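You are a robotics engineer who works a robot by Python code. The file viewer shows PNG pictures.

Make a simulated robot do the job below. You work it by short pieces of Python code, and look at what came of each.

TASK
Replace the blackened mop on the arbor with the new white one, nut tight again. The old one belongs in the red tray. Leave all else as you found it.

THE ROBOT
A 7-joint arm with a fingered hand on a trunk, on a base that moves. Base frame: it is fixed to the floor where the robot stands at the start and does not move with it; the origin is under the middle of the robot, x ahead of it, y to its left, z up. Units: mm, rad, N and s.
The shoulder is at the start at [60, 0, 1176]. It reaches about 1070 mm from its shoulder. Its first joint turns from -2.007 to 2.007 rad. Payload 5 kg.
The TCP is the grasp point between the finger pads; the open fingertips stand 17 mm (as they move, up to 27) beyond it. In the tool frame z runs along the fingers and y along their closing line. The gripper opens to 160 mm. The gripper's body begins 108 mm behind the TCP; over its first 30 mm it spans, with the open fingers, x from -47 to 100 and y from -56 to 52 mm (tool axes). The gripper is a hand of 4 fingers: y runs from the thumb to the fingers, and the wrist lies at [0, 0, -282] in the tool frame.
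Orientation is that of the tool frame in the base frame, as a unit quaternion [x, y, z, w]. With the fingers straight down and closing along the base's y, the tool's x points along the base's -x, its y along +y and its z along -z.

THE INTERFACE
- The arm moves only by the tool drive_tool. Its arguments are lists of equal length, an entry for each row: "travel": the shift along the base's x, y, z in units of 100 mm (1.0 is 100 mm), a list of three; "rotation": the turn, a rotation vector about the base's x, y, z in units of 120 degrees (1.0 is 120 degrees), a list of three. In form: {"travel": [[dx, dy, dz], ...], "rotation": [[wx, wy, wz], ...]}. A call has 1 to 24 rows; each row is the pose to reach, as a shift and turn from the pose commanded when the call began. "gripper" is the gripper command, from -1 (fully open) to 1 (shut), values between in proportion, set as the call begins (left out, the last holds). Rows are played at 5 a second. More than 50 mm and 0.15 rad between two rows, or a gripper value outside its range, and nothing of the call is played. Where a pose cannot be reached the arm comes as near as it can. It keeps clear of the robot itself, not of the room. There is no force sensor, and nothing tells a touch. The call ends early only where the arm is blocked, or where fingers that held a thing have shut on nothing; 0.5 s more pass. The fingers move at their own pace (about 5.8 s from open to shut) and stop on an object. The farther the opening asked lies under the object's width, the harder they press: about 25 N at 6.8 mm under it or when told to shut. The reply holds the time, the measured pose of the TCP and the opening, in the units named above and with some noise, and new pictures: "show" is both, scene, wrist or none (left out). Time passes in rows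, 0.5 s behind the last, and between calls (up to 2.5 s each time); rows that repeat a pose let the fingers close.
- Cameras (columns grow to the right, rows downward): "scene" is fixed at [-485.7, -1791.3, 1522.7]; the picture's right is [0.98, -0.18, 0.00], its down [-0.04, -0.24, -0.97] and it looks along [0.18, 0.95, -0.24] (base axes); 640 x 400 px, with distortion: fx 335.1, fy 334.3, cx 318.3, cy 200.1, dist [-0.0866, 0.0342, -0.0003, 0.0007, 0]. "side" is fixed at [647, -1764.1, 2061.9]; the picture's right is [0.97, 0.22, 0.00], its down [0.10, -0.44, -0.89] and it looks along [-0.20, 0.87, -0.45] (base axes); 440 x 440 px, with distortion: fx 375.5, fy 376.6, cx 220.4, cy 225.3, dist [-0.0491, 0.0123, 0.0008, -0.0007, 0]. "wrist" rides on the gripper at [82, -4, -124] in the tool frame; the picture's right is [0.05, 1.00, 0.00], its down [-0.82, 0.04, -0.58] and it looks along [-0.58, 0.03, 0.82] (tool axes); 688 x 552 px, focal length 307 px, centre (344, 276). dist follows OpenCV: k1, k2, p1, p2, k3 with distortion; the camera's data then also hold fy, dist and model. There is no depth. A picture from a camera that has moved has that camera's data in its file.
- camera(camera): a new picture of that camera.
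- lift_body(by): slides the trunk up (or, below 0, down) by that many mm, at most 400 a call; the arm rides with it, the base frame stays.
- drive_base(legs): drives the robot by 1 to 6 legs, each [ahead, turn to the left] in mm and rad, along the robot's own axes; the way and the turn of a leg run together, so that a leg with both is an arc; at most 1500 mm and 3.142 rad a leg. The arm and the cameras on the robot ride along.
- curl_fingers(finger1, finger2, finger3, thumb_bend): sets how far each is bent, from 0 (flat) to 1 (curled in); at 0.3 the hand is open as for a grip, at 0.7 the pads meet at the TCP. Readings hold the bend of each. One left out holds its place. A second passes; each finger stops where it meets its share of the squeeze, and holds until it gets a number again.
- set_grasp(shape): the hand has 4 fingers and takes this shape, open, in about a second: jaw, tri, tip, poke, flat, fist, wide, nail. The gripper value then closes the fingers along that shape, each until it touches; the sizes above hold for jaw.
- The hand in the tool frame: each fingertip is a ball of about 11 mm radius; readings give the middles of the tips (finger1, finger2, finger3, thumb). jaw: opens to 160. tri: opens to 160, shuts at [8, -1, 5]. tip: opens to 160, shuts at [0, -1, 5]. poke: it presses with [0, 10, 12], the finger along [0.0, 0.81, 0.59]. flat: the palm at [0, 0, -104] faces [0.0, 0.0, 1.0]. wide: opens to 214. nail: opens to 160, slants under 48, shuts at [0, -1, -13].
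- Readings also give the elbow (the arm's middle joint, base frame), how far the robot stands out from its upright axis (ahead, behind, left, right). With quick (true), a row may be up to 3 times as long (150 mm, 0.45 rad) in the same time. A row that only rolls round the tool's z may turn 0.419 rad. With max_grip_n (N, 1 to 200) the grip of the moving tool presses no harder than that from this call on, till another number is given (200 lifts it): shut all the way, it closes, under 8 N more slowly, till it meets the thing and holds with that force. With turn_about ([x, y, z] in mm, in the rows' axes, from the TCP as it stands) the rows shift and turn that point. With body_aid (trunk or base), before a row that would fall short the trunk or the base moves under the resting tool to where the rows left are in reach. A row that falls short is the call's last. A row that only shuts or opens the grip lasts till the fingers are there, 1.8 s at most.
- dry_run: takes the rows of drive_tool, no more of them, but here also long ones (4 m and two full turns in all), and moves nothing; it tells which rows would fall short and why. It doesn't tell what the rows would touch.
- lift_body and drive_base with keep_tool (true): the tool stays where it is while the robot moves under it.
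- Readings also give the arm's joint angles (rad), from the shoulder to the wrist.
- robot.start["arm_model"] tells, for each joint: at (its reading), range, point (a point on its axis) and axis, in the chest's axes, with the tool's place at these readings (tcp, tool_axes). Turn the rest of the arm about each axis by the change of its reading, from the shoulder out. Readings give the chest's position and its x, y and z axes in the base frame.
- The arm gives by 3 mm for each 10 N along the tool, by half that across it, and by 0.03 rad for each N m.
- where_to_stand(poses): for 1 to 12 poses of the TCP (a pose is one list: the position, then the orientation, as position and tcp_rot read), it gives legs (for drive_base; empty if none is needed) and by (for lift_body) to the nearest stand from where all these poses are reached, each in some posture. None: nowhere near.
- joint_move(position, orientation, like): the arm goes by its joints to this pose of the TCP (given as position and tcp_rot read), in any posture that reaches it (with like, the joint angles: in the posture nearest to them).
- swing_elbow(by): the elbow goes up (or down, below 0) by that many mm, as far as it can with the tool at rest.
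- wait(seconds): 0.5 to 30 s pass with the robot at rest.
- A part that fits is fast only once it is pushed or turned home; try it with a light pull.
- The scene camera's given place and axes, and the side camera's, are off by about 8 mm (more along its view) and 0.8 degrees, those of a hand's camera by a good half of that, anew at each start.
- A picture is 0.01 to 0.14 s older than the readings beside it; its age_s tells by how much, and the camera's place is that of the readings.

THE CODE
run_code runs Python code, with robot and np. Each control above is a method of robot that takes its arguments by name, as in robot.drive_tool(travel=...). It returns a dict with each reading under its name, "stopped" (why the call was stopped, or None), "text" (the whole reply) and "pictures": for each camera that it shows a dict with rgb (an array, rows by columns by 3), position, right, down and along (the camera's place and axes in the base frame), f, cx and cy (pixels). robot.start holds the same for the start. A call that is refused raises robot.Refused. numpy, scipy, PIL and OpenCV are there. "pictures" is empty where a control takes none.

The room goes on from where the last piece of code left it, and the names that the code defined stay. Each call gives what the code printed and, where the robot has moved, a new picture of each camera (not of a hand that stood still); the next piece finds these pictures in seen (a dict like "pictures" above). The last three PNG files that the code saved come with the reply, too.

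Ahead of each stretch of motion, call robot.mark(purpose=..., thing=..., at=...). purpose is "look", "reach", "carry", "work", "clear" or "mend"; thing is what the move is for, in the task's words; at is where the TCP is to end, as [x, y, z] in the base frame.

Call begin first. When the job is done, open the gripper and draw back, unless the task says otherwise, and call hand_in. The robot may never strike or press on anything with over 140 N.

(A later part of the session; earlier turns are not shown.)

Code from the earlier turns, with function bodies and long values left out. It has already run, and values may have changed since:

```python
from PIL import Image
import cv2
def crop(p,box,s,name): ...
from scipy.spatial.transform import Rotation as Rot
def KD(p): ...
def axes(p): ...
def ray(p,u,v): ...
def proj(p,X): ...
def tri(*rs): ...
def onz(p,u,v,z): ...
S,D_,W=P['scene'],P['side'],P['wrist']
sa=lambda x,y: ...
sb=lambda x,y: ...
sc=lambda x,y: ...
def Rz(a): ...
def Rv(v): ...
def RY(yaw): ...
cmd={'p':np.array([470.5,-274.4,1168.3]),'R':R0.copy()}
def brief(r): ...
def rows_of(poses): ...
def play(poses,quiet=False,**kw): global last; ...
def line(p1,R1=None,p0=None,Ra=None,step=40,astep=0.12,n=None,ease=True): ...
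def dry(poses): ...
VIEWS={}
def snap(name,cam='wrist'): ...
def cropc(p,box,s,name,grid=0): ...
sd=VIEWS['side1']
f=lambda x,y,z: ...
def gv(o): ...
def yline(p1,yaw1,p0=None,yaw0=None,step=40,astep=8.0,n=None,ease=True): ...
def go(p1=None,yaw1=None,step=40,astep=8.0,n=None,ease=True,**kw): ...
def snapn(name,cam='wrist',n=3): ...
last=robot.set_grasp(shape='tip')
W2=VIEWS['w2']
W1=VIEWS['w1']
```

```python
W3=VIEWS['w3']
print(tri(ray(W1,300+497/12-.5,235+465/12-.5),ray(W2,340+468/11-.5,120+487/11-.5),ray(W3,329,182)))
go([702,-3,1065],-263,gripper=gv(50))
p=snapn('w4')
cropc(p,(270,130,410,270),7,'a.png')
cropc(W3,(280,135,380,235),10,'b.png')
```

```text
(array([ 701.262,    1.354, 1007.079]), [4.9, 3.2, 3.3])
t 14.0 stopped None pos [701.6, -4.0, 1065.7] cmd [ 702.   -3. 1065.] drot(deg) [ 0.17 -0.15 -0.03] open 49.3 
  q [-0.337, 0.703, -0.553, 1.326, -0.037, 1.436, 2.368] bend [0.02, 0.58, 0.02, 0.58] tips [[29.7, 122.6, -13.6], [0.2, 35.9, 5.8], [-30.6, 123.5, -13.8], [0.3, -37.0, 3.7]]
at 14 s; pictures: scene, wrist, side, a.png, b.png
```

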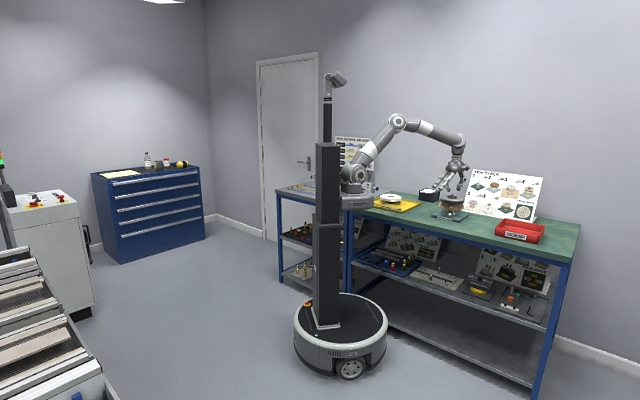

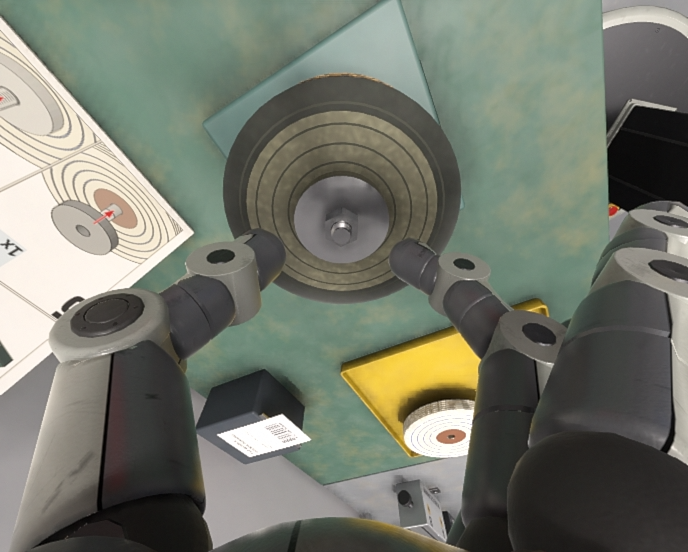

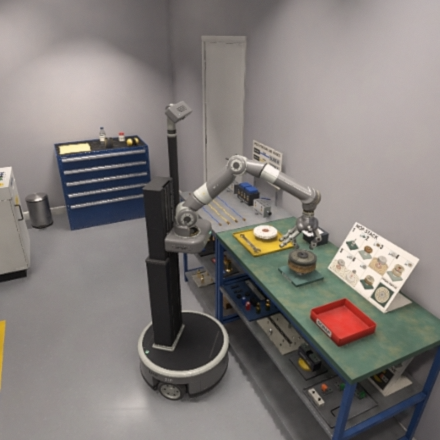

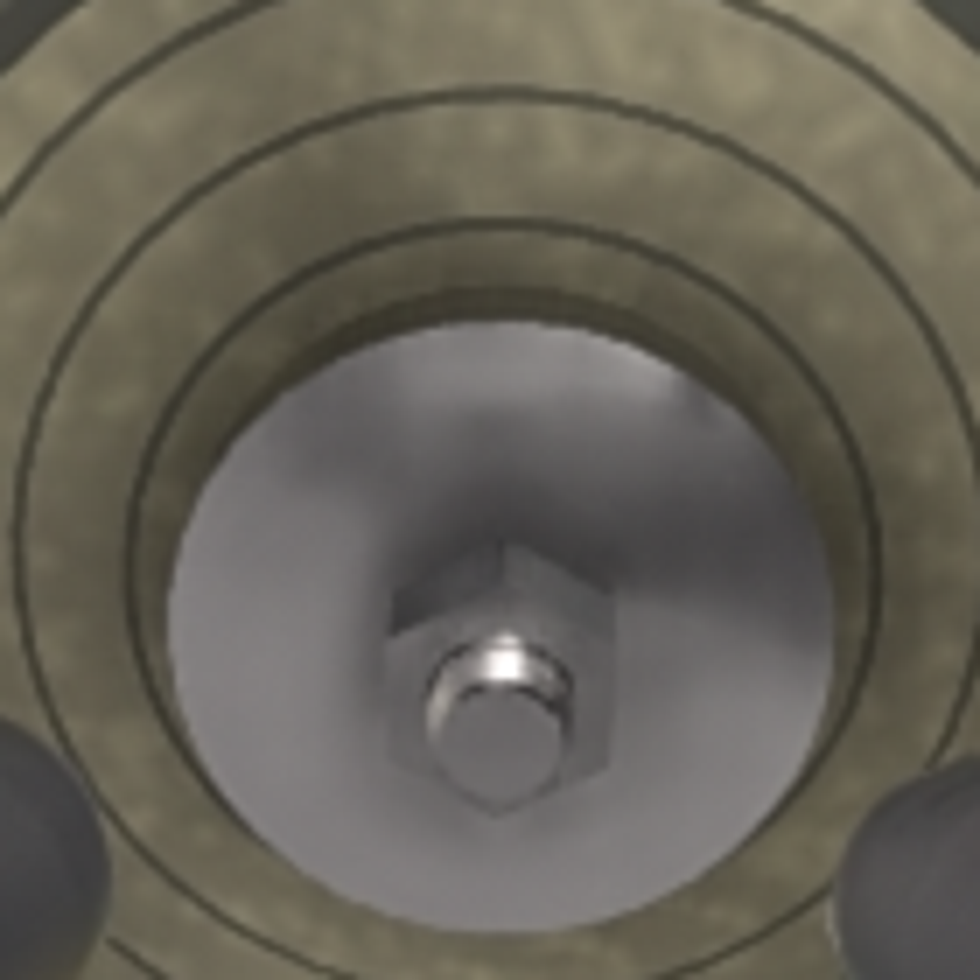

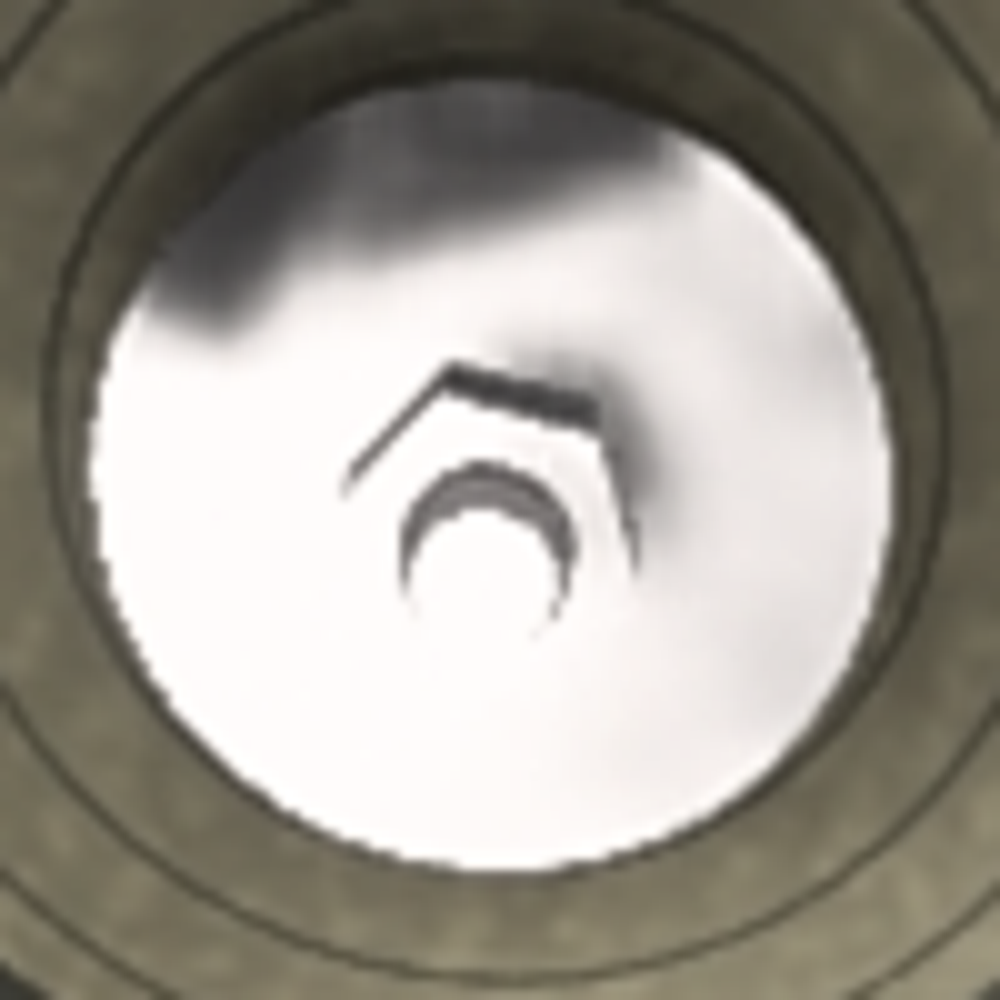

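```python
from scipy.optimize import least_squares
from scipy.ndimage import map_coordinates,gaussian_filter
CAL=np.zeros(7)
def corr(p,cal=None,dv=None):
    cal=CAL if cal is None else cal
    A=axes(p).T
    U,_,Vt=np.linalg.svd(A);A=U@Vt
    pos=p['position']+A@cal[:3];A=A@Rv(cal[3:6]/1000)
    if dv is not None:
        Rn=Rv(dv[3:]/1000);c=p['cmdp'];pos=c+Rn@(pos-c)+dv[:3];A=Rn@A
    q=dict(p);q.update(position=pos,right=A[:,0],down=A[:,1],along=A[:,2],f=p['f']+cal[6]);return q
def pj(p,X):
    c=(np.atleast_2d(X)-p['position'])@axes(p).T
    return np.c_[p['f']*c[:,0]/c[:,2]+p['cx']-.5,p['f']*c[:,1]/c[:,2]+p['cy']-.5]
def rays(p,uv):
    uv=np.atleast_2d(np.array(uv,float))
    d=np.c_[(uv[:,0]-p['cx']+.5)/p['f'],(uv[:,1]-p['cy']+.5)/p['f'],np.ones(len(uv))]@axes(p)
    return d/np.linalg.norm(d,axis=1)[:,None]
def bz(p,uv,z):
    d=rays(p,uv);return p['position']+d*((z-p['position'][2])/d[:,2])[:,None]
def cp(box,s): return lambda x,y:(box[0]+x/s-.5,box[1]+y/s-.5)
c1=cp((300,235),12);c2=cp((340,120),11);c3=cp((280,135),10);c4=cp((270,130),7)
pts={'stud':{'w1':c1(497,590),'w2':c2(497,580),'w3':c3(483,580),'w4':c4(500,742)},
'bA':{'w1':(412.5,163.5),'w2':(276.5,46),'w4':(464.5,205)},
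'bB':{'w0':(430,288),'w1':(272,162),'w2':(305,217),'w3':(427,205)},
'bC':{'w2':(463,27),'w3':(216,77)},
'bD':{'w3':(405,14),'w4':(204,126)},
'sg':{'w1':(336,316.5),'w2':(528,130),'w4':(193.5,233)}}
names=['w0','w1','w2','w3','w4']
def res0(x):
    r=[x[:3]/5,x[3:6]/9,[x[6]/.01]]
    for i,(k,o) in enumerate(pts.items()):
        for n,uv in o.items(): r.append((pj(corr(VIEWS[n],x[:7]),x[7+3*i:10+3*i])[0]-uv)/.7)
    return np.concatenate(r)
x0=np.r_[np.zeros(7),np.concatenate([tri(*[ray(VIEWS[n],*uv) for n,uv in o.items()])[0] for o in pts.values()])]
s=least_squares(res0,x0,loss='soft_l1');print(s.x[:7]);print(s.x[7:].reshape(-1,3));print(s.fun.round(1))
CAL=s.x[:7].copy()
```

```text
[ 3.998  4.039  2.494  3.303 -3.679 -0.894  0.   ]
[[ 700.953    0.183 1036.745]
 [ 578.191   15.662  903.278]
 [ 684.259 -122.663  904.346]
 [ 716.39   120.868  909.871]
 [ 820.661  -15.1    910.831]
 [ 847.191   99.142  893.691]]
[ 0.8  0.8  0.5  0.4 -0.4 -0.1  0.   0.4  0.4 -0.7  0.   0.7 -1.   0.3  0.3  0.3 -0.1 -0.5  0.3 -0.7  0.2 -0.1  0.3 -0.1  0.4 -0.7 -1.5  0.5 -0.1
  0.1 -0.1  0.1  0.  -0.4  0.1 -0.3 -0.2 -0.5 -0.8  0.8  0.4  0.6  0.2]
at 14 s; pictures: none, as the robot has not moved
```

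```python
def ortho(p,c,half,z,res=1.0,ang=0):
    n=int(2*half/res);g=(np.arange(n)-(n-1)/2)*res
    X,Y=np.meshgrid(g,-g);Q=np.c_[X.ravel(),Y.ravel(),np.zeros(n*n)]@Rz(ang).T+[c[0],c[1],z]
    uv=pj(p,Q);dep=(Q-p['position'])@p['along'];uv[dep<10]=-100
    uv=uv.reshape(n,n,2).astype(np.float32)
    return cv2.remap(p['rgb'],uv[...,0],uv[...,1],cv2.INTER_CUBIC),Q.reshape(n,n,3)
ims=[ortho(corr(VIEWS[n]),(700,0),450,890,1.5)[0] for n in names]
Image.fromarray(np.vstack([np.hstack(ims[1:3]),np.hstack(ims[3:5])])).save('a.png')
ims=[ortho(corr(VIEWS[n]),(701,0),80,1005,.3)[0] for n in names]
Image.fromarray(np.vstack([np.hstack(ims[1:3]),np.hstack(ims[3:5])])).save('b.png')
```

```text
at 14 s; pictures: a.png, b.png
```

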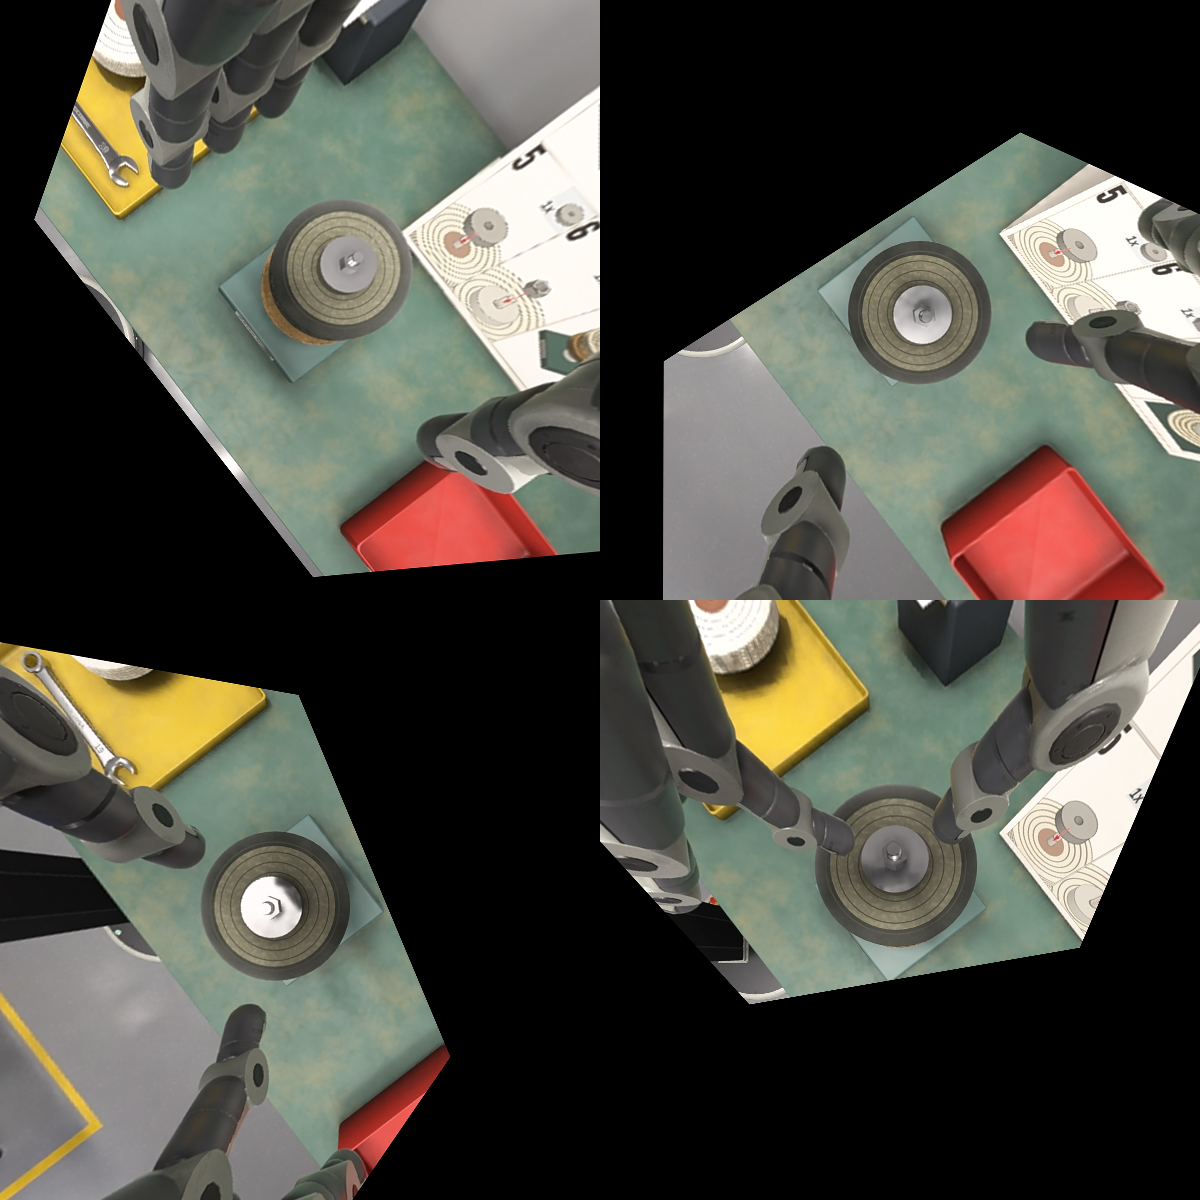

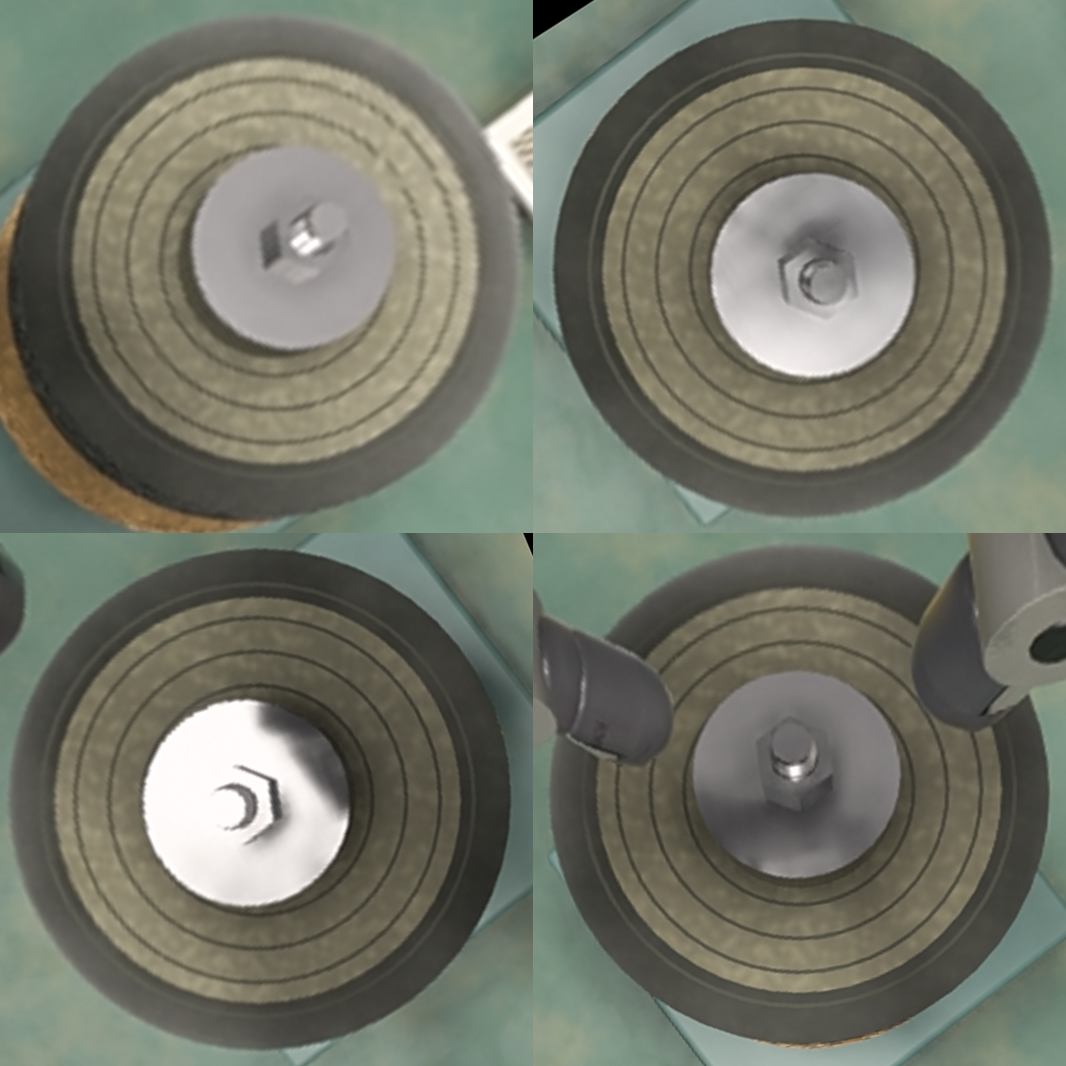

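```python
def gray(p): return p['rgb'].astype(float).mean(2)
def samp(img,uv): return map_coordinates(img,[uv[:,1],uv[:,0]],order=3,mode='nearest',prefilter=False)
from scipy.ndimage import spline_filter
def circ_pts(p,c,z,r,w=2.5,mode='dark',angs=range(0,360,6),img=None,thr=6):
    g=spline_filter(gray(p) if img is None else img);out=[]
    for a in angs:
        rr=np.linspace(r-w,r+w,41);e=np.array([np.cos(np.radians(a)),np.sin(np.radians(a)),0])
        uv=pj(p,np.array([c[0],c[1],z])+rr[:,None]*e)
        if uv.min()<2 or uv[:,0].max()>685 or uv[:,1].max()>549: continue
        v=samp(g,uv)
        if mode=='dark':
            i=v.argmin();ok=3<i<37 and min(v[:i].max(),v[i:].max())-v[i]>thr
        else:
            d=np.gradient(v);d=np.abs(d) if mode=='edge' else (d if mode=='up' else -d)
            i=d.argmax();ok=3<i<37 and v.max()-v.min()>thr
        if ok: out.append(uv[i])
    return np.array(out)
def fitc(P2,r=None):
    x0=np.r_[P2[:,:2].mean(0),np.linalg.norm(P2[:,:2]-P2[:,:2].mean(0),axis=1).mean()]
    s=least_squares(lambda x:np.r_[np.linalg.norm(P2[:,:2]-x[:2],axis=1)-(x[2] if r is None else r)],x0,loss='soft_l1',f_scale=.2)
    s=least_squares(lambda x:np.r_[np.linalg.norm(P2[:,:2]-x[:2],axis=1)-(x[2] if r is None else r)],s.x,loss='cauchy',f_scale=.2);return s.x,s.fun
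cent={'w1':((275,260),(294,248)),'w2':((804-533,268),(813-533,275)),'w3':((258,800-533),(247,802-533)),'w4':((799-533,790-533),(797-533,774-533))}
o2w=lambda u:(701+(u[0]-266)*.3,0-(u[1]-266)*.3)
RING={};FL={}
for n in cent:
    p=corr(VIEWS[n]);RING[n]=[]
    for r0 in (44.5,54.5):
        uv=circ_pts(p,o2w(cent[n][0]),1005,r0);x,f=fitc(bz(p,uv,1005));k=abs(f)<.4;RING[n].append(uv[k]);print(n,x,k.sum(),f[k].std())
    im=p['rgb'].astype(float)[...,2]
    uv=circ_pts(p,o2w(cent[n][1]),1005,30.7,w=2,mode='down',img=im);x,f=fitc(bz(p,uv,1005));k=abs(f)<.4;FL[n]=uv[k];print(n,'fl',x,k.sum(),f[k].std())
# bench texture
def texmatch(na,nb,z,DV={}):
    out=[];I=[];ps=[corr(VIEWS[n],dv=DV.get(n)) for n in (na,nb)]
    for p in ps:
        im,Q=ortho(p,(700,0),500,z,1.5);f=im.astype(np.float32)
        m=(f[...,1]>f[...,0]+2)&(f[...,1]>f[...,2]+8)&(f[...,1]>85)
        m=cv2.erode(cv2.morphologyEx(m.astype(np.uint8),cv2.MORPH_CLOSE,np.ones((3,3))),np.ones((7,7)))
        t=np.log(f[...,0]+1)-np.log(f[...,2]+1)*.5-.5*np.log(f[...,1]+1);mm=m.astype(np.float32)
        t=gaussian_filter(t,1)-gaussian_filter(t*mm,7)/(gaussian_filter(mm,7)+1e-6);I.append((t.astype(np.float32),m))
    h=16;w=8
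    for y in range(30,636,20):
        for x in range(30,636,20):
            if I[0][1][y-h:y+h+1,x-h:x+h+1].min()==0 or I[1][1][y-h-2:y+h+3,x-h-2:x+h+3].min()==0: continue
            c=cv2.matchTemplate(I[1][0][y-h-w:y+h+w+1,x-h-w:x+h+w+1],I[0][0][y-h:y+h+1,x-h:x+h+1],cv2.TM_CCOEFF_NORMED)
            j,i=np.unravel_index(c.argmax(),c.shape)
            if c.max()<.8 or not(0<i<2*w and 0<j<2*w): continue
            dx=i-w+.5*(c[j,i-1]-c[j,i+1])/(c[j,i-1]-2*c[j,i]+c[j,i+1]);dy=j-w+.5*(c[j-1,i]-c[j+1,i])/(c[j-1,i]-2*c[j,i]+c[j+1,i])
            out.append(np.r_[pj(ps[0],Q[y,x])[0],pj(ps[1],Q[y,x]+[dx*1.5,-dy*1.5,0])[0]])
    return np.array(out)
TM={}
for i in range(5):
    for j in range(i+1,5):
        m=texmatch(names[i],names[j],890)
        if len(m): TM[names[i],names[j]]=m
print({k:len(v) for k,v in TM.items()})
cropc(VIEWS['w4'],(225,215,455,305),6,'a.png')
```

```text
w1 [703.701   1.574  44.433] 58 0.1415790318793361
w1 [703.663   1.621  54.555] 59 0.13012949636492935
w1 fl [709.204   5.755  30.474] 49 0.15810329179388902
w2 [702.458  -0.905  44.257] 60 0.08708400643507035
w2 [702.462  -0.904  54.324] 60 0.07454831193456751
w2 fl [704.993  -2.621  30.509] 59 0.11411538761439341
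w3 [698.353  -0.22   44.537] 60 0.07865264910043314
w3 [698.334  -0.236  54.69 ] 60 0.08022617339964859
w3 fl [694.96   -1.114  30.891] 58 0.15087728132377398
w4 [700.829   2.78   44.451] 55 0.06932716027214073
w4 [700.841   2.756  54.554] 50 0.08132588711446673
w4 fl [700.143   7.535  31.058] 60 0.1343120103235985
{('w0', 'w1'): 52, ('w0', 'w2'): 44, ('w0', 'w3'): 24, ('w0', 'w4'): 5, ('w1', 'w2'): 38, ('w1', 'w3'): 37, ('w1', 'w4'): 19, ('w2', 'w3'): 21, ('w2', 'w4'): 4, ('w3', 'w4'): 6}
at 14 s; pictures: a.png
```

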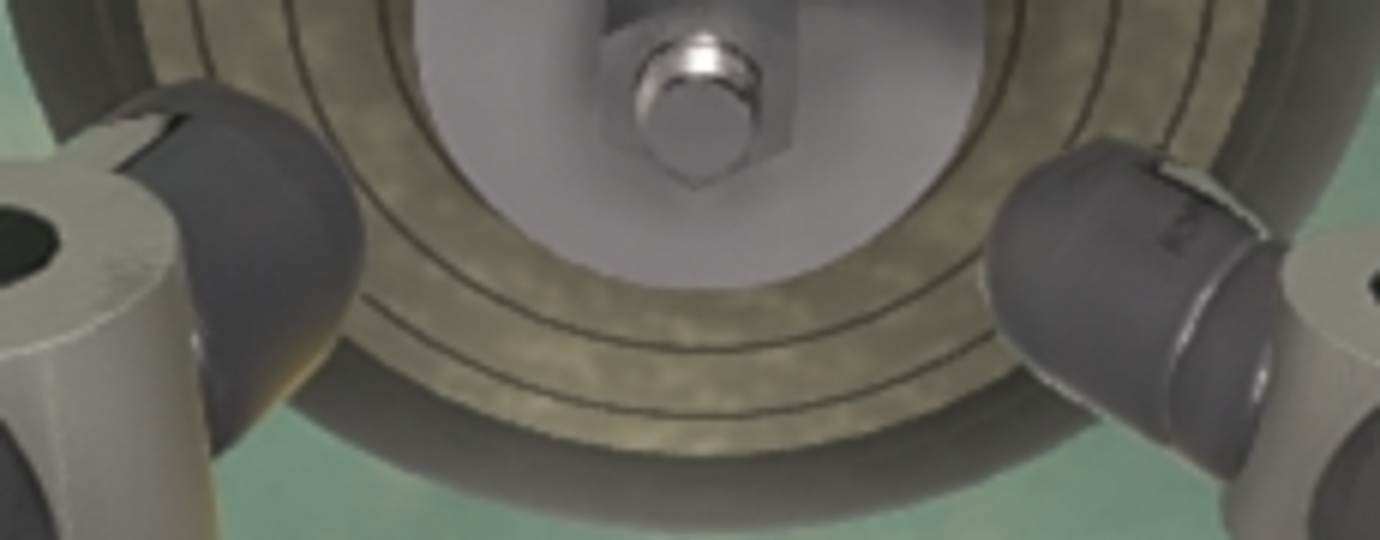

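```python
cf=cp((225,215),6)
def tool_of(p):
    return np.array(p['r']['position']),Rot.from_quat(p['r']['tcp_rot']).as_matrix()
for n in names[1:]:
    t,R=tool_of(VIEWS[n]);print(n,R.T@(VIEWS[n]['position']-t),(axes(VIEWS[n])@R).ravel(), 'vs cmd',VIEWS[n]['cmdR'].T@(VIEWS[n]['position']-VIEWS[n]['cmdp']))
t,R=np.array(robot.start['position']),Rot.from_quat(robot.start['tcp_rot']).as_matrix()
print(R.T@(W['position']-t),(axes(W)@R).ravel())
TCAM={'position':np.mean([tool_of(VIEWS[n])[1].T@(VIEWS[n]['position']-tool_of(VIEWS[n])[0]) for n in names[1:]]+[R.T@(W['position']-t)],0),'f':W['f'],'cx':344.,'cy':276.}
A=np.mean([axes(VIEWS[n])@tool_of(VIEWS[n])[1] for n in names[1:]]+[axes(W)@R],0);TCAM.update(right=A[0],down=A[1],along=A[2])
tipobs=[([0,35.7,5.9],cf(1108,265)),([0,-37.6,3.8],cf(213,233))]
def res1(x,usetips=True,fs=.01):
    cal=x[:7];dv=x[7:37].reshape(5,6);zt,mx,my,mz,r1,r2,fx,fy,fz,fr=x[37:47]
    ps={n:corr(VIEWS[n],cal,dv[i]) for i,n in enumerate(names)}
    r=[cal[:3]/5,cal[3:6]/9,[cal[6]/fs],(dv/[.4,.4,.4,1.5,1.5,1.5]).ravel()]
    for (a,b),m in TM.items(): r.append(((bz(ps[a],m[:,:2],zt)-bz(ps[b],m[:,2:],zt))[:,:2]/.6).ravel())
    for n in RING:
        for uv,rr in zip(RING[n],(r1,r2)): r.append((np.linalg.norm(bz(ps[n],uv,mz)[:,:2]-[mx,my],axis=1)-rr)/.2)
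        r.append((np.linalg.norm(bz(ps[n],FL[n],fz)[:,:2]-[fx,fy],axis=1)-fr)/.5)
    if usetips:
        for X,uv in tipobs: r.append((pj(corr(TCAM,cal),X)[0]-uv)/1.0)
    return np.concatenate(r)
x0=np.r_[CAL,np.zeros(30),890,701,0,1011,43,53,701,0,1021,28.5]
for ut,fs in ((False,.01),(True,3),(True,.01)):
    s=least_squares(res1,x0,loss='soft_l1',args=(ut,fs));sd_=np.sqrt(np.diag(np.linalg.inv(s.jac.T@s.jac)))
    print(ut,fs,s.cost,len(s.fun),'\n',s.x[:7],sd_[:7],'\n',s.x[37:],sd_[37:],[pj(corr(TCAM,s.x[:7]),X)[0]-uv for X,uv in tipobs])
print(s.x[7:37].reshape(5,6))
CAL=s.x[:7].copy();DV={n:s.x[7+6*i:13+6*i] for i,n in enumerate(names)}
C=lambda n:corr(VIEWS[n],dv=DV.get(n))
def tri2(o): return tri(*[(C(n)['position'],rays(C(n),uv)[0]) for n,uv in o.items()])
for k,o in pts.items(): print(k,tri2(o))
```

```text
w1 [  79.817   -4.73  -124.243] [ 0.05   0.999 -0.002 -0.816  0.04  -0.577 -0.576  0.03   0.817] vs cmd [  81.023   -5.527 -124.4  ]
w2 [  81.069   -3.176 -123.224] [ 0.053  0.999 -0.    -0.815  0.043 -0.578 -0.577  0.031  0.816] vs cmd [  80.336   -2.346 -123.1  ]
w3 [  83.237   -4.763 -124.015] [ 0.051  0.999  0.001 -0.814  0.042 -0.58  -0.579  0.029  0.815] vs cmd [  81.866   -4.47  -125.1  ]
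w4 [  80.057   -6.056 -123.395] [ 0.051  0.999  0.    -0.817  0.042 -0.576 -0.575  0.029  0.818] vs cmd [  81.331   -5.126 -123.9  ]
[  81.06    -4.338 -124.562] [ 0.049  0.999 -0.002 -0.816  0.039 -0.577 -0.576  0.03   0.817]
False 0.01 95.07128760926244 1225 
 [ 4.538  2.555  1.649  2.59  -7.555  6.674  0.   ] [0.358 3.238 4.543 0.895 1.322 1.77  0.01 ] 
 [ 882.897  701.17     0.364 1007.306   43.977   53.991  701.14     0.338 1017.245   29.129] [5.645 0.302 0.272 5.612 0.097 0.118 0.304 0.274 5.611 0.074] [array([ 0.096, -2.426]), array([-0.279, -0.271])]
True 3 96.06450083133996 1229 
 [ 4.477  2.077  2.002  2.526 -7.375  6.428  0.216] [0.314 0.55  0.915 0.893 1.323 1.764 0.311] 
 [ 882.133  701.189    0.385 1006.499   43.998   54.017  701.159    0.361 1016.442   29.144] [1.141 0.283 0.27  1.043 0.09  0.11  0.285 0.273 1.044 0.07 ] [array([ 0.368, -1.522]), array([-0.465,  0.605])]
True 0.01 96.30545396661233 1229 
 [ 4.482  2.088  2.14   2.563 -7.446  6.441  0.   ] [0.313 0.548 0.893 0.894 1.32  1.756 0.01 ] 
 [ 882.063  701.189    0.398 1006.514   43.999   54.018  701.159    0.372 1016.456   29.144] [1.137 0.281 0.269 1.043 0.09  0.11  0.283 0.272 1.044 0.071] [array([ 0.391, -1.539]), array([-0.474,  0.589])]
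[[ 0.165 -0.162  0.067 -0.881  0.921  0.113]
 [-0.17   1.446 -0.673  0.141 -0.367  0.718]
 [-0.326 -0.182  0.713  0.232  0.539 -1.976]
 [ 0.226 -0.104 -0.611 -0.26  -0.539 -0.323]
 [ 0.061  0.031  0.35   1.544  1.201  0.331]]
stud (array([ 701.333,    0.595, 1032.73 ]), [0.2, 0.1, 0.1, 0.3])
bA (array([577.134,  17.153, 899.936]), [0.7, 1.0, 1.2])
bB (array([ 683.951, -123.201,  901.22 ]), [1.2, 1.4, 0.5, 0.6])
bC (array([718.389, 123.181, 902.159]), [0.2, 0.2])
bD (array([822.929, -16.287, 904.586]), [0.5, 0.5])
sg (array([849.486,  99.579, 889.714]), [1.3, 0.6, 1.0])
at 14 s; pictures: none, as the robot has not moved
```

```python
AX=np.array([701.2,0.4])
top={'w4':[c4(497,817),c4(388,638),c4(387,757),c4(610,765)],'w2':[c2(322,555),c2(413,692),c2(560,678),c2(640,530),c2(398,417)],'w1':[c1(499,437),c1(600,483)],'w3':[c3(447,395),c3(597,435),c3(343,497),c3(640,578)]}
def resn(x):
    r=[]
    V=np.array([[AX[0]+x[1]*np.cos(np.radians(x[2]+60*k)),AX[1]+x[1]*np.sin(np.radians(x[2]+60*k)),x[0]] for k in range(6)])
    for n,uvs in top.items():
        q=pj(C(n),V)
        for uv in uvs:
            d=q-uv;r.append(d[np.linalg.norm(d,axis=1).argmin()])
    return np.concatenate(r)
s=least_squares(resn,[1026,11,37]);print(s.x,s.x[1]*3**.5,s.fun.std())
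print('stud dia',np.linalg.norm(np.diff(bz(C('w4'),[c4(437,742),c4(565,742)],1032.7),axis=0)),'hole',np.linalg.norm(np.diff(bz(C('w4'),[c4(425,705),c4(575,705)],1025),axis=0)))
ims=[ortho(C(n),AX,20,s.x[0],.08)[0] for n in names]
Image.fromarray(np.vstack([np.hstack(ims[1:3]),np.hstack(ims[3:5])])).save('a.png')
crop(VIEWS['w4'],(190,350,490,480),4,'b.png')
```

```text
[1025.132   11.044   37.261] 19.128171976676644 0.3815889389170147
stud dia 10.422419080318852 hole 12.675843143492642
at 14 s; pictures: a.png, b.png
```

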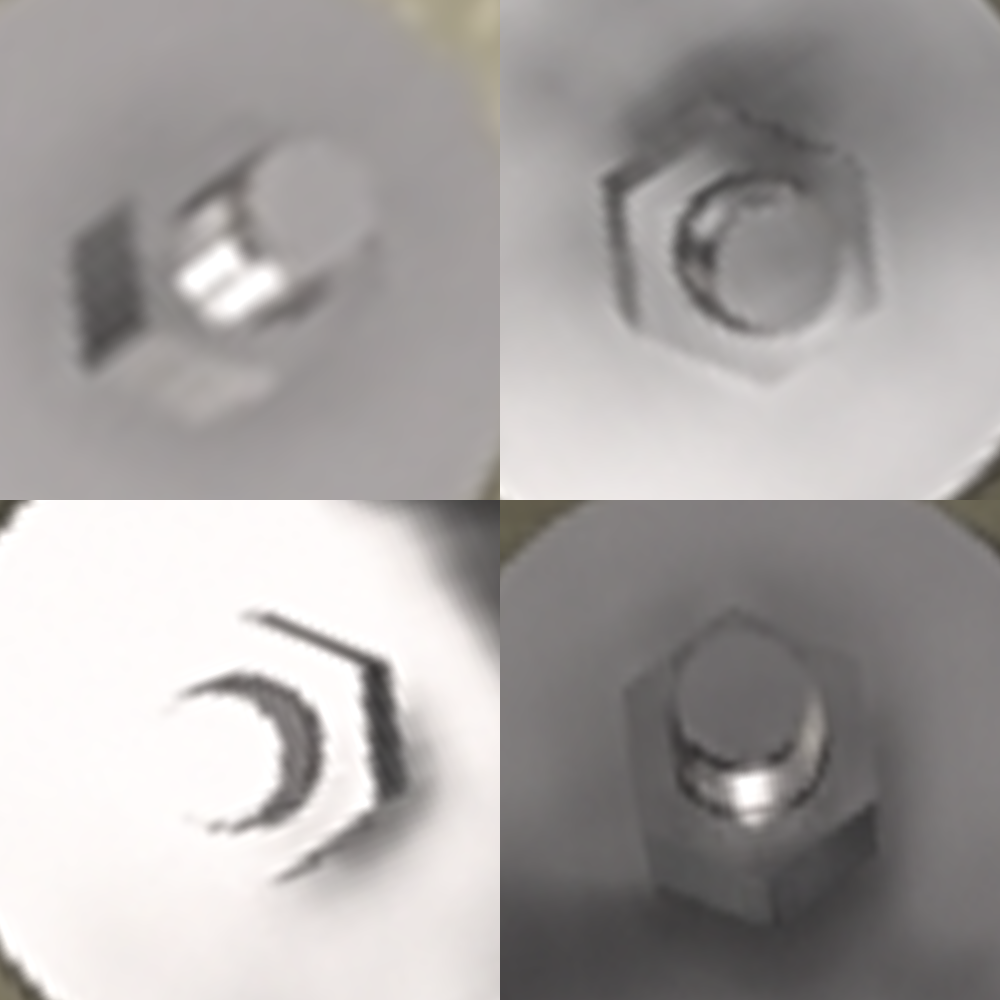

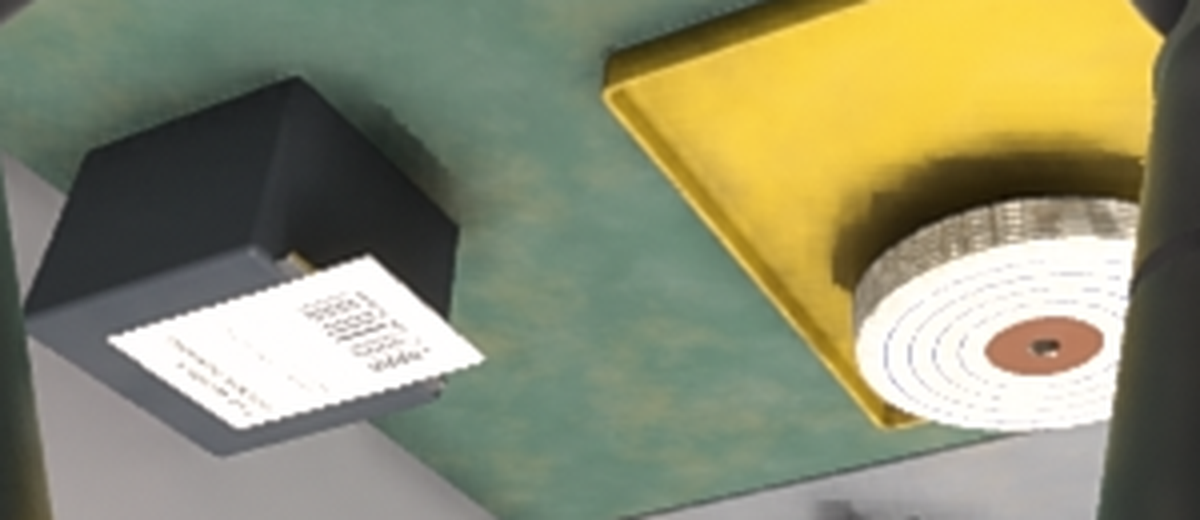

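```python
robot.mark(purpose='reach',thing='nut',at=[701.2,0.4,1034])
P1=[AX[0],AX[1],1034.0]
ps=yline(P1,-262.7,n=5)
play(ps,gripper=gv(30));cmd['yaw']=-262.7
p=snapn('w5');cropc(p,(260,190,430,330),6,'a.png')
play([ps[-1]]*2,gripper=1.0)
p=snapn('w6');cropc(p,(260,190,430,330),6,'b.png')
print(last['text'])
```

```text
t 15.5 stopped None pos [701.8, 0.2, 1033.5] cmd [ 701.2    0.4 1034. ] drot(deg) [ 0.01 -0.16 -0.24] open 31.6 
  q [-0.344, 0.733, -0.545, 1.363, 0.007, 1.36, 2.389] bend [0.06, 0.62, 0.06, 0.62] tips [[30.5, 117.5, -7.9], [-0.1, 26.3, 6.5], [-30.2, 118.1, -9.2], [0.0, -28.2, 3.5]]
t 17.2 stopped None pos [700.6, 0.4, 1035.3] cmd [ 701.2    0.4 1034. ] drot(deg) [ 0.01 -0.16 -0.24] open 12.4 
  q [-0.344, 0.731, -0.546, 1.363, 0.005, 1.361, 2.389] bend [0.04, 0.67, 0.04, 0.68] tips [[29.4, 121.2, -10.3], [-0.2, 17.4, 5.7], [-29.8, 120.4, -11.1], [0.1, -16.7, 3.2]]
time_s: 17.2
position: [700.6, 0.4, 1035.3]
tcp_rot: [0.749, -0.662, 0.001, -0.001]
opening: 12.4
shape: tip
bend: [0.04, 0.67, 0.04, 0.68]
fingertips: [[29.4, 121.2, -10.3], [-0.2, 17.4, 5.7], [-29.8, 120.4, -11.1], [0.1, -16.7, 3.2]]
joint angles: [-0.344, 0.731, -0.546, 1.363, 0.005, 1.361, 2.389]
elbow: [333.8, 75.3, 1442.6]
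joints allow a turn about the tool's z of: [1.92, -5.934]
trunk travel left (down, up): [-785.0, 205.0]
robot x, y, heading: [2.4, -0.8, -0.001]
stands out: [776.0, 302.0, 345.0, 345.0]
chest position: [-0.3, -0.7, 1176.2]
chest axes: [[1.0, 0.0, 0.0002], [0.0, 1.0, -0.0001], [-0.0002, 0.0001, 1.0]]
at 17 s; pictures: scene, wrist, side, a.png, b.png
```

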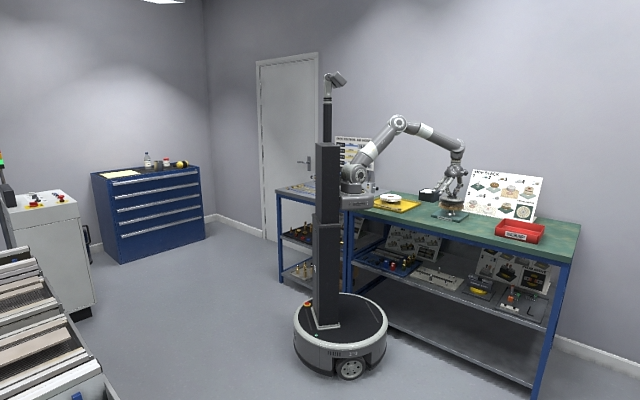

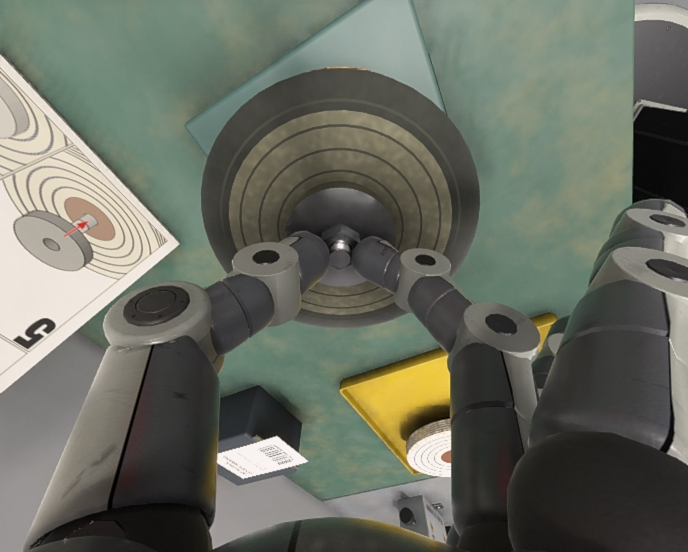

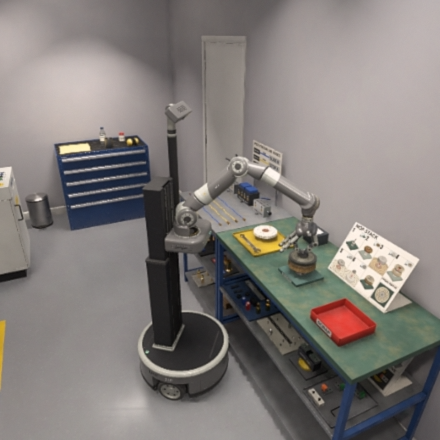

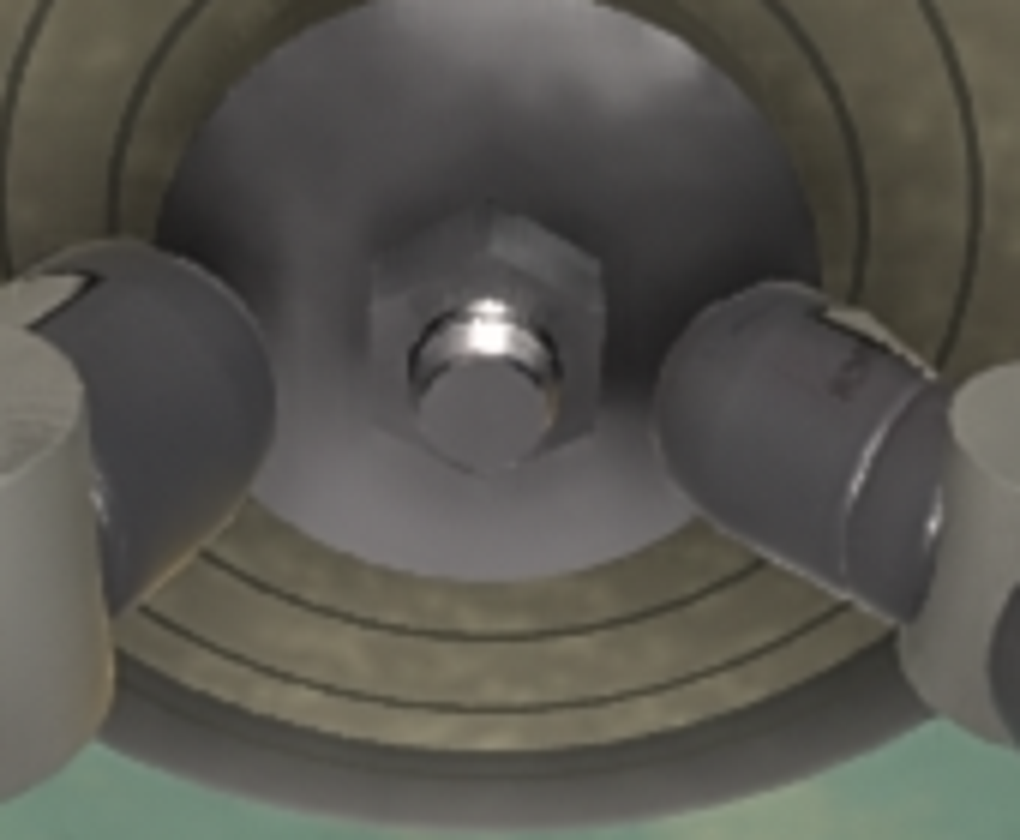

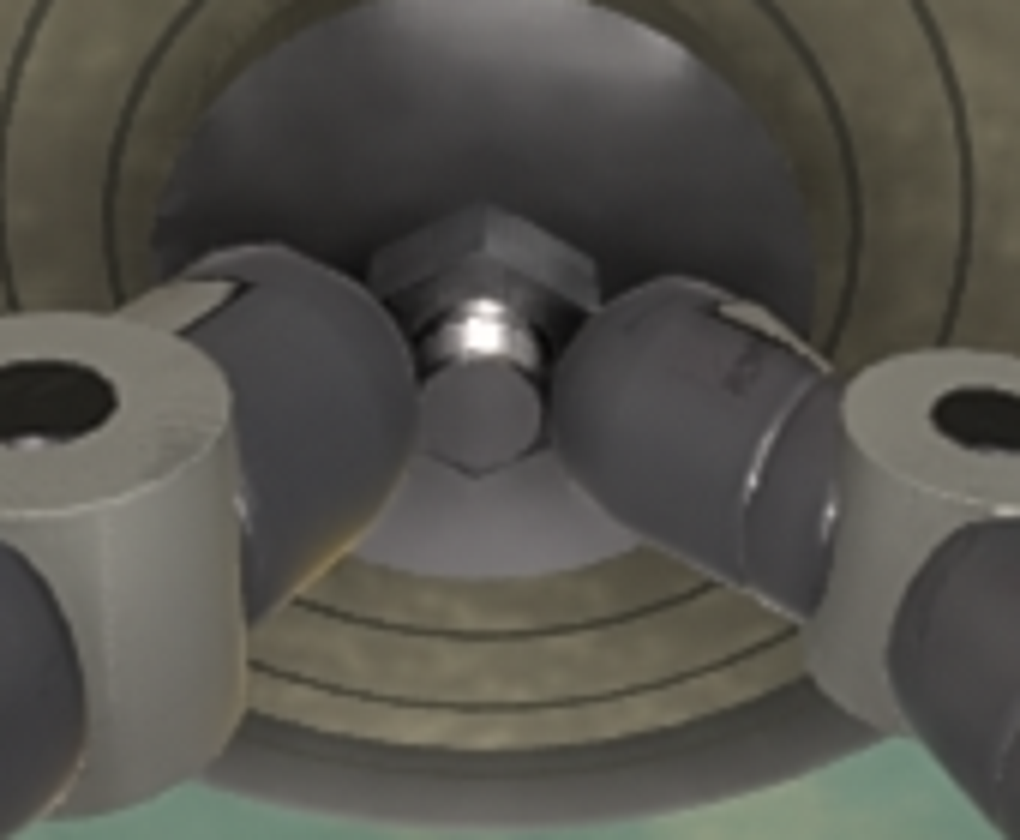

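```python
def ball_outline(cam,X,r,n=60):
    X=np.array(X,float);d=X-cam['position'];L=np.linalg.norm(d);d/=L
    a=np.cross(d,cam['down']);a/=np.linalg.norm(a);b=np.cross(d,a);t=np.linspace(0,2*np.pi,n)
    rr=r*L/np.sqrt(L*L-r*r)
    return pj(cam,X+rr*(np.cos(t)[:,None]*a+np.sin(t)[:,None]*b))
def over(p,box,s,curves,name=None,gain=1.0):
    im=np.array(Image.fromarray(p['rgb']).crop(box).resize((int((box[2]-box[0])*s),int((box[3]-box[1])*s)),Image.BICUBIC))
    im=np.clip(im*gain,0,255).astype(np.uint8)
    cols=[(255,0,0),(0,255,0),(0,200,255),(255,255,0),(255,0,255)]
    for i,c in enumerate(curves):
        q=(np.atleast_2d(c)+.5-box[:2])*s
        for u in q: cv2.circle(im,(int(u[0]),int(u[1])),1 if len(q)>3 else 3,cols[i%5],-1)
    if name: Image.fromarray(im).save(name)
    return im
tc=corr(TCAM);rows=[]
for k,rad in ((3,12.5),(1,11)):
    row=[]
    for n in ['w1','w2','w3','w4','w5','w6']:
        X=np.array(VIEWS[n]['r']['fingertips'][k]);X[0]=0
        u=pj(tc,X)[0].round().astype(int)
        row.append(over(VIEWS[n],(u[0]-36,u[1]-36,u[0]+36,u[1]+36),5,[ball_outline(tc,X,rad)],gain=1.4))
    rows+= [np.hstack(row[:3]),np.hstack(row[3:])]
Image.fromarray(np.vstack(rows)).save('a.png')
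def locate(n,z=1006.5,r=(44,54)):
    p=corr(VIEWS[n]);o=[]
    for r0 in r:
        uv=circ_pts(p,AX,z,r0,w=3.5);x,f=fitc(bz(p,uv,z));o.append(np.r_[x,r0])
    o=np.mean(o,0);k=o[3]/o[2];c=p['position']+(np.r_[o[:2],z]-p['position'])*k
    t,R=tool_of(VIEWS[n]);A=axes(p).T;Rt=A@axes(tc);tt=p['position']-Rt@tc['position']
    return tt+np.r_[AX,z]-c
for n in ['w4','w5','w6']: print(n,locate(n),VIEWS[n]['cmdp'])
```

```text
w4 [ 703.079   -2.942 1065.43 ] [ 702.   -3. 1065.]
w5 [ 702.492    1.347 1033.689] [ 701.2    0.4 1034. ]
w6 [ 702.079    0.921 1034.566] [ 701.2    0.4 1034. ]
at 17 s; pictures: a.png
```

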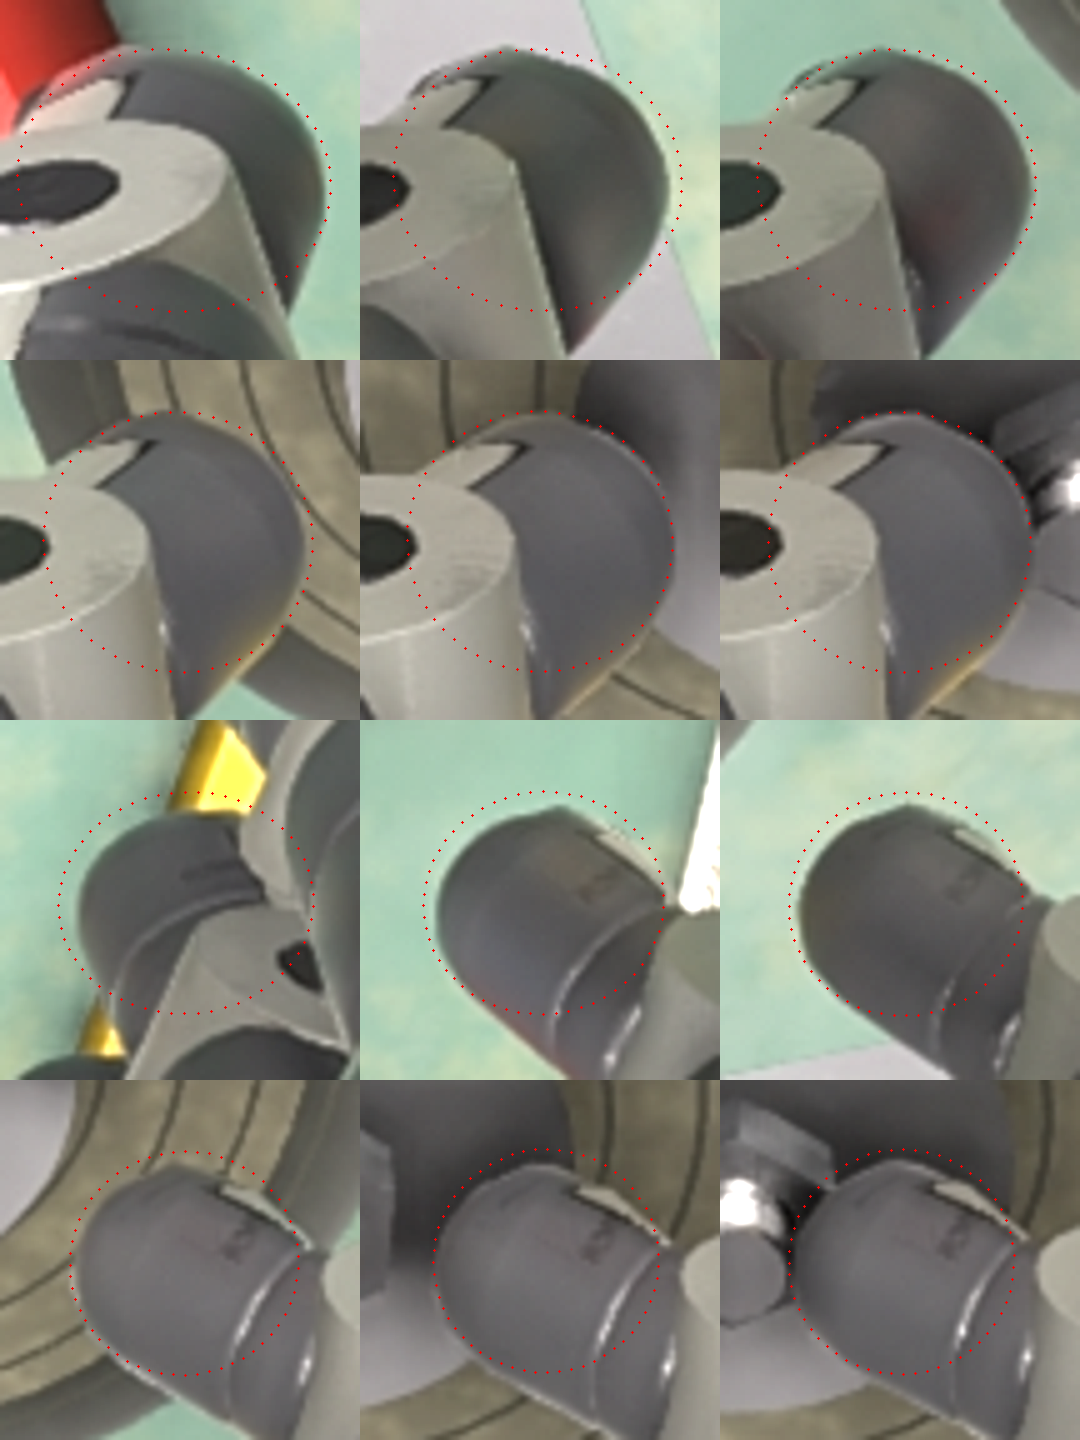

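```python
TIPE=[]
for k,rad in ((3,12.5),(1,11)):
    for n in ['w1','w2','w3','w4','w5']:
        X=np.array(VIEWS[n]['r']['fingertips'][k]);X[0]=0;X[2]=3.8 if k==3 else 6
        c=pj(tc,X)[0];O=ball_outline(tc,X,rad,40)[:-1];E=[]
        chans=[spline_filter(VIEWS[n]['rgb'][...,j].astype(float)) for j in range(3)]
        for u in O:
            d=(u-c)/np.linalg.norm(u-c)
            if d[0]*(1 if k==3 else -1)<.55 or d[1]>.4: continue
            t=np.linspace(-6,3,46);uv=u+t[:,None]*d
            g=sum(np.gradient(samp(ch,uv))**2 for ch in chans);i=g.argmax()
            if 1<i<44: E.append(uv[i])
        TIPE.append((n,k,X,np.array(E)))
def res2(x):
    r=[res1(x[:47],False,.01)];t=corr(TCAM,x[:7])
    for i,(n,k,X,E) in enumerate(TIPE):
        d=rays(t,E);r.append((np.linalg.norm(np.cross(d,X+[0,x[49+i],0]-t['position']),axis=1)-x[47 if k==3 else 48])/.25)
    r.append(x[49:]/.4)
    return np.concatenate(r)
x0=np.r_[CAL,np.concatenate([DV[n] for n in names]),882,701,0,1006.5,44,54,701,0,1016.5,29,12.5,11,np.zeros(len(TIPE))]
s=least_squares(res2,x0,loss='soft_l1');sd_=np.sqrt(np.diag(np.linalg.inv(s.jac.T@s.jac)))
print(s.cost,s.x[:7],sd_[:7],'\n',s.x[37:],'\n',sd_[37:])
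```

```text
124.97307964749457 [ 4.628  1.139  4.2    2.628 -6.505  4.726  0.   ] [0.353 0.202 0.69  0.893 1.224 1.375 0.01 ] 
 [ 880.461  700.925    0.358 1004.724   43.917   53.917  700.894    0.332 1014.65    29.089   12.95    10.115    0.387   -0.766   -0.124   -0.039
    0.209    0.323   -0.023   -0.078   -0.356   -0.563] 
 [0.771 0.286 0.289 0.615 0.097 0.119 0.288 0.292 0.619 0.074 0.343 0.3   0.341 0.287 0.249 0.286 0.255 0.278 0.231 0.23  0.256 0.276]
at 17 s; pictures: none, as the robot has not moved
```

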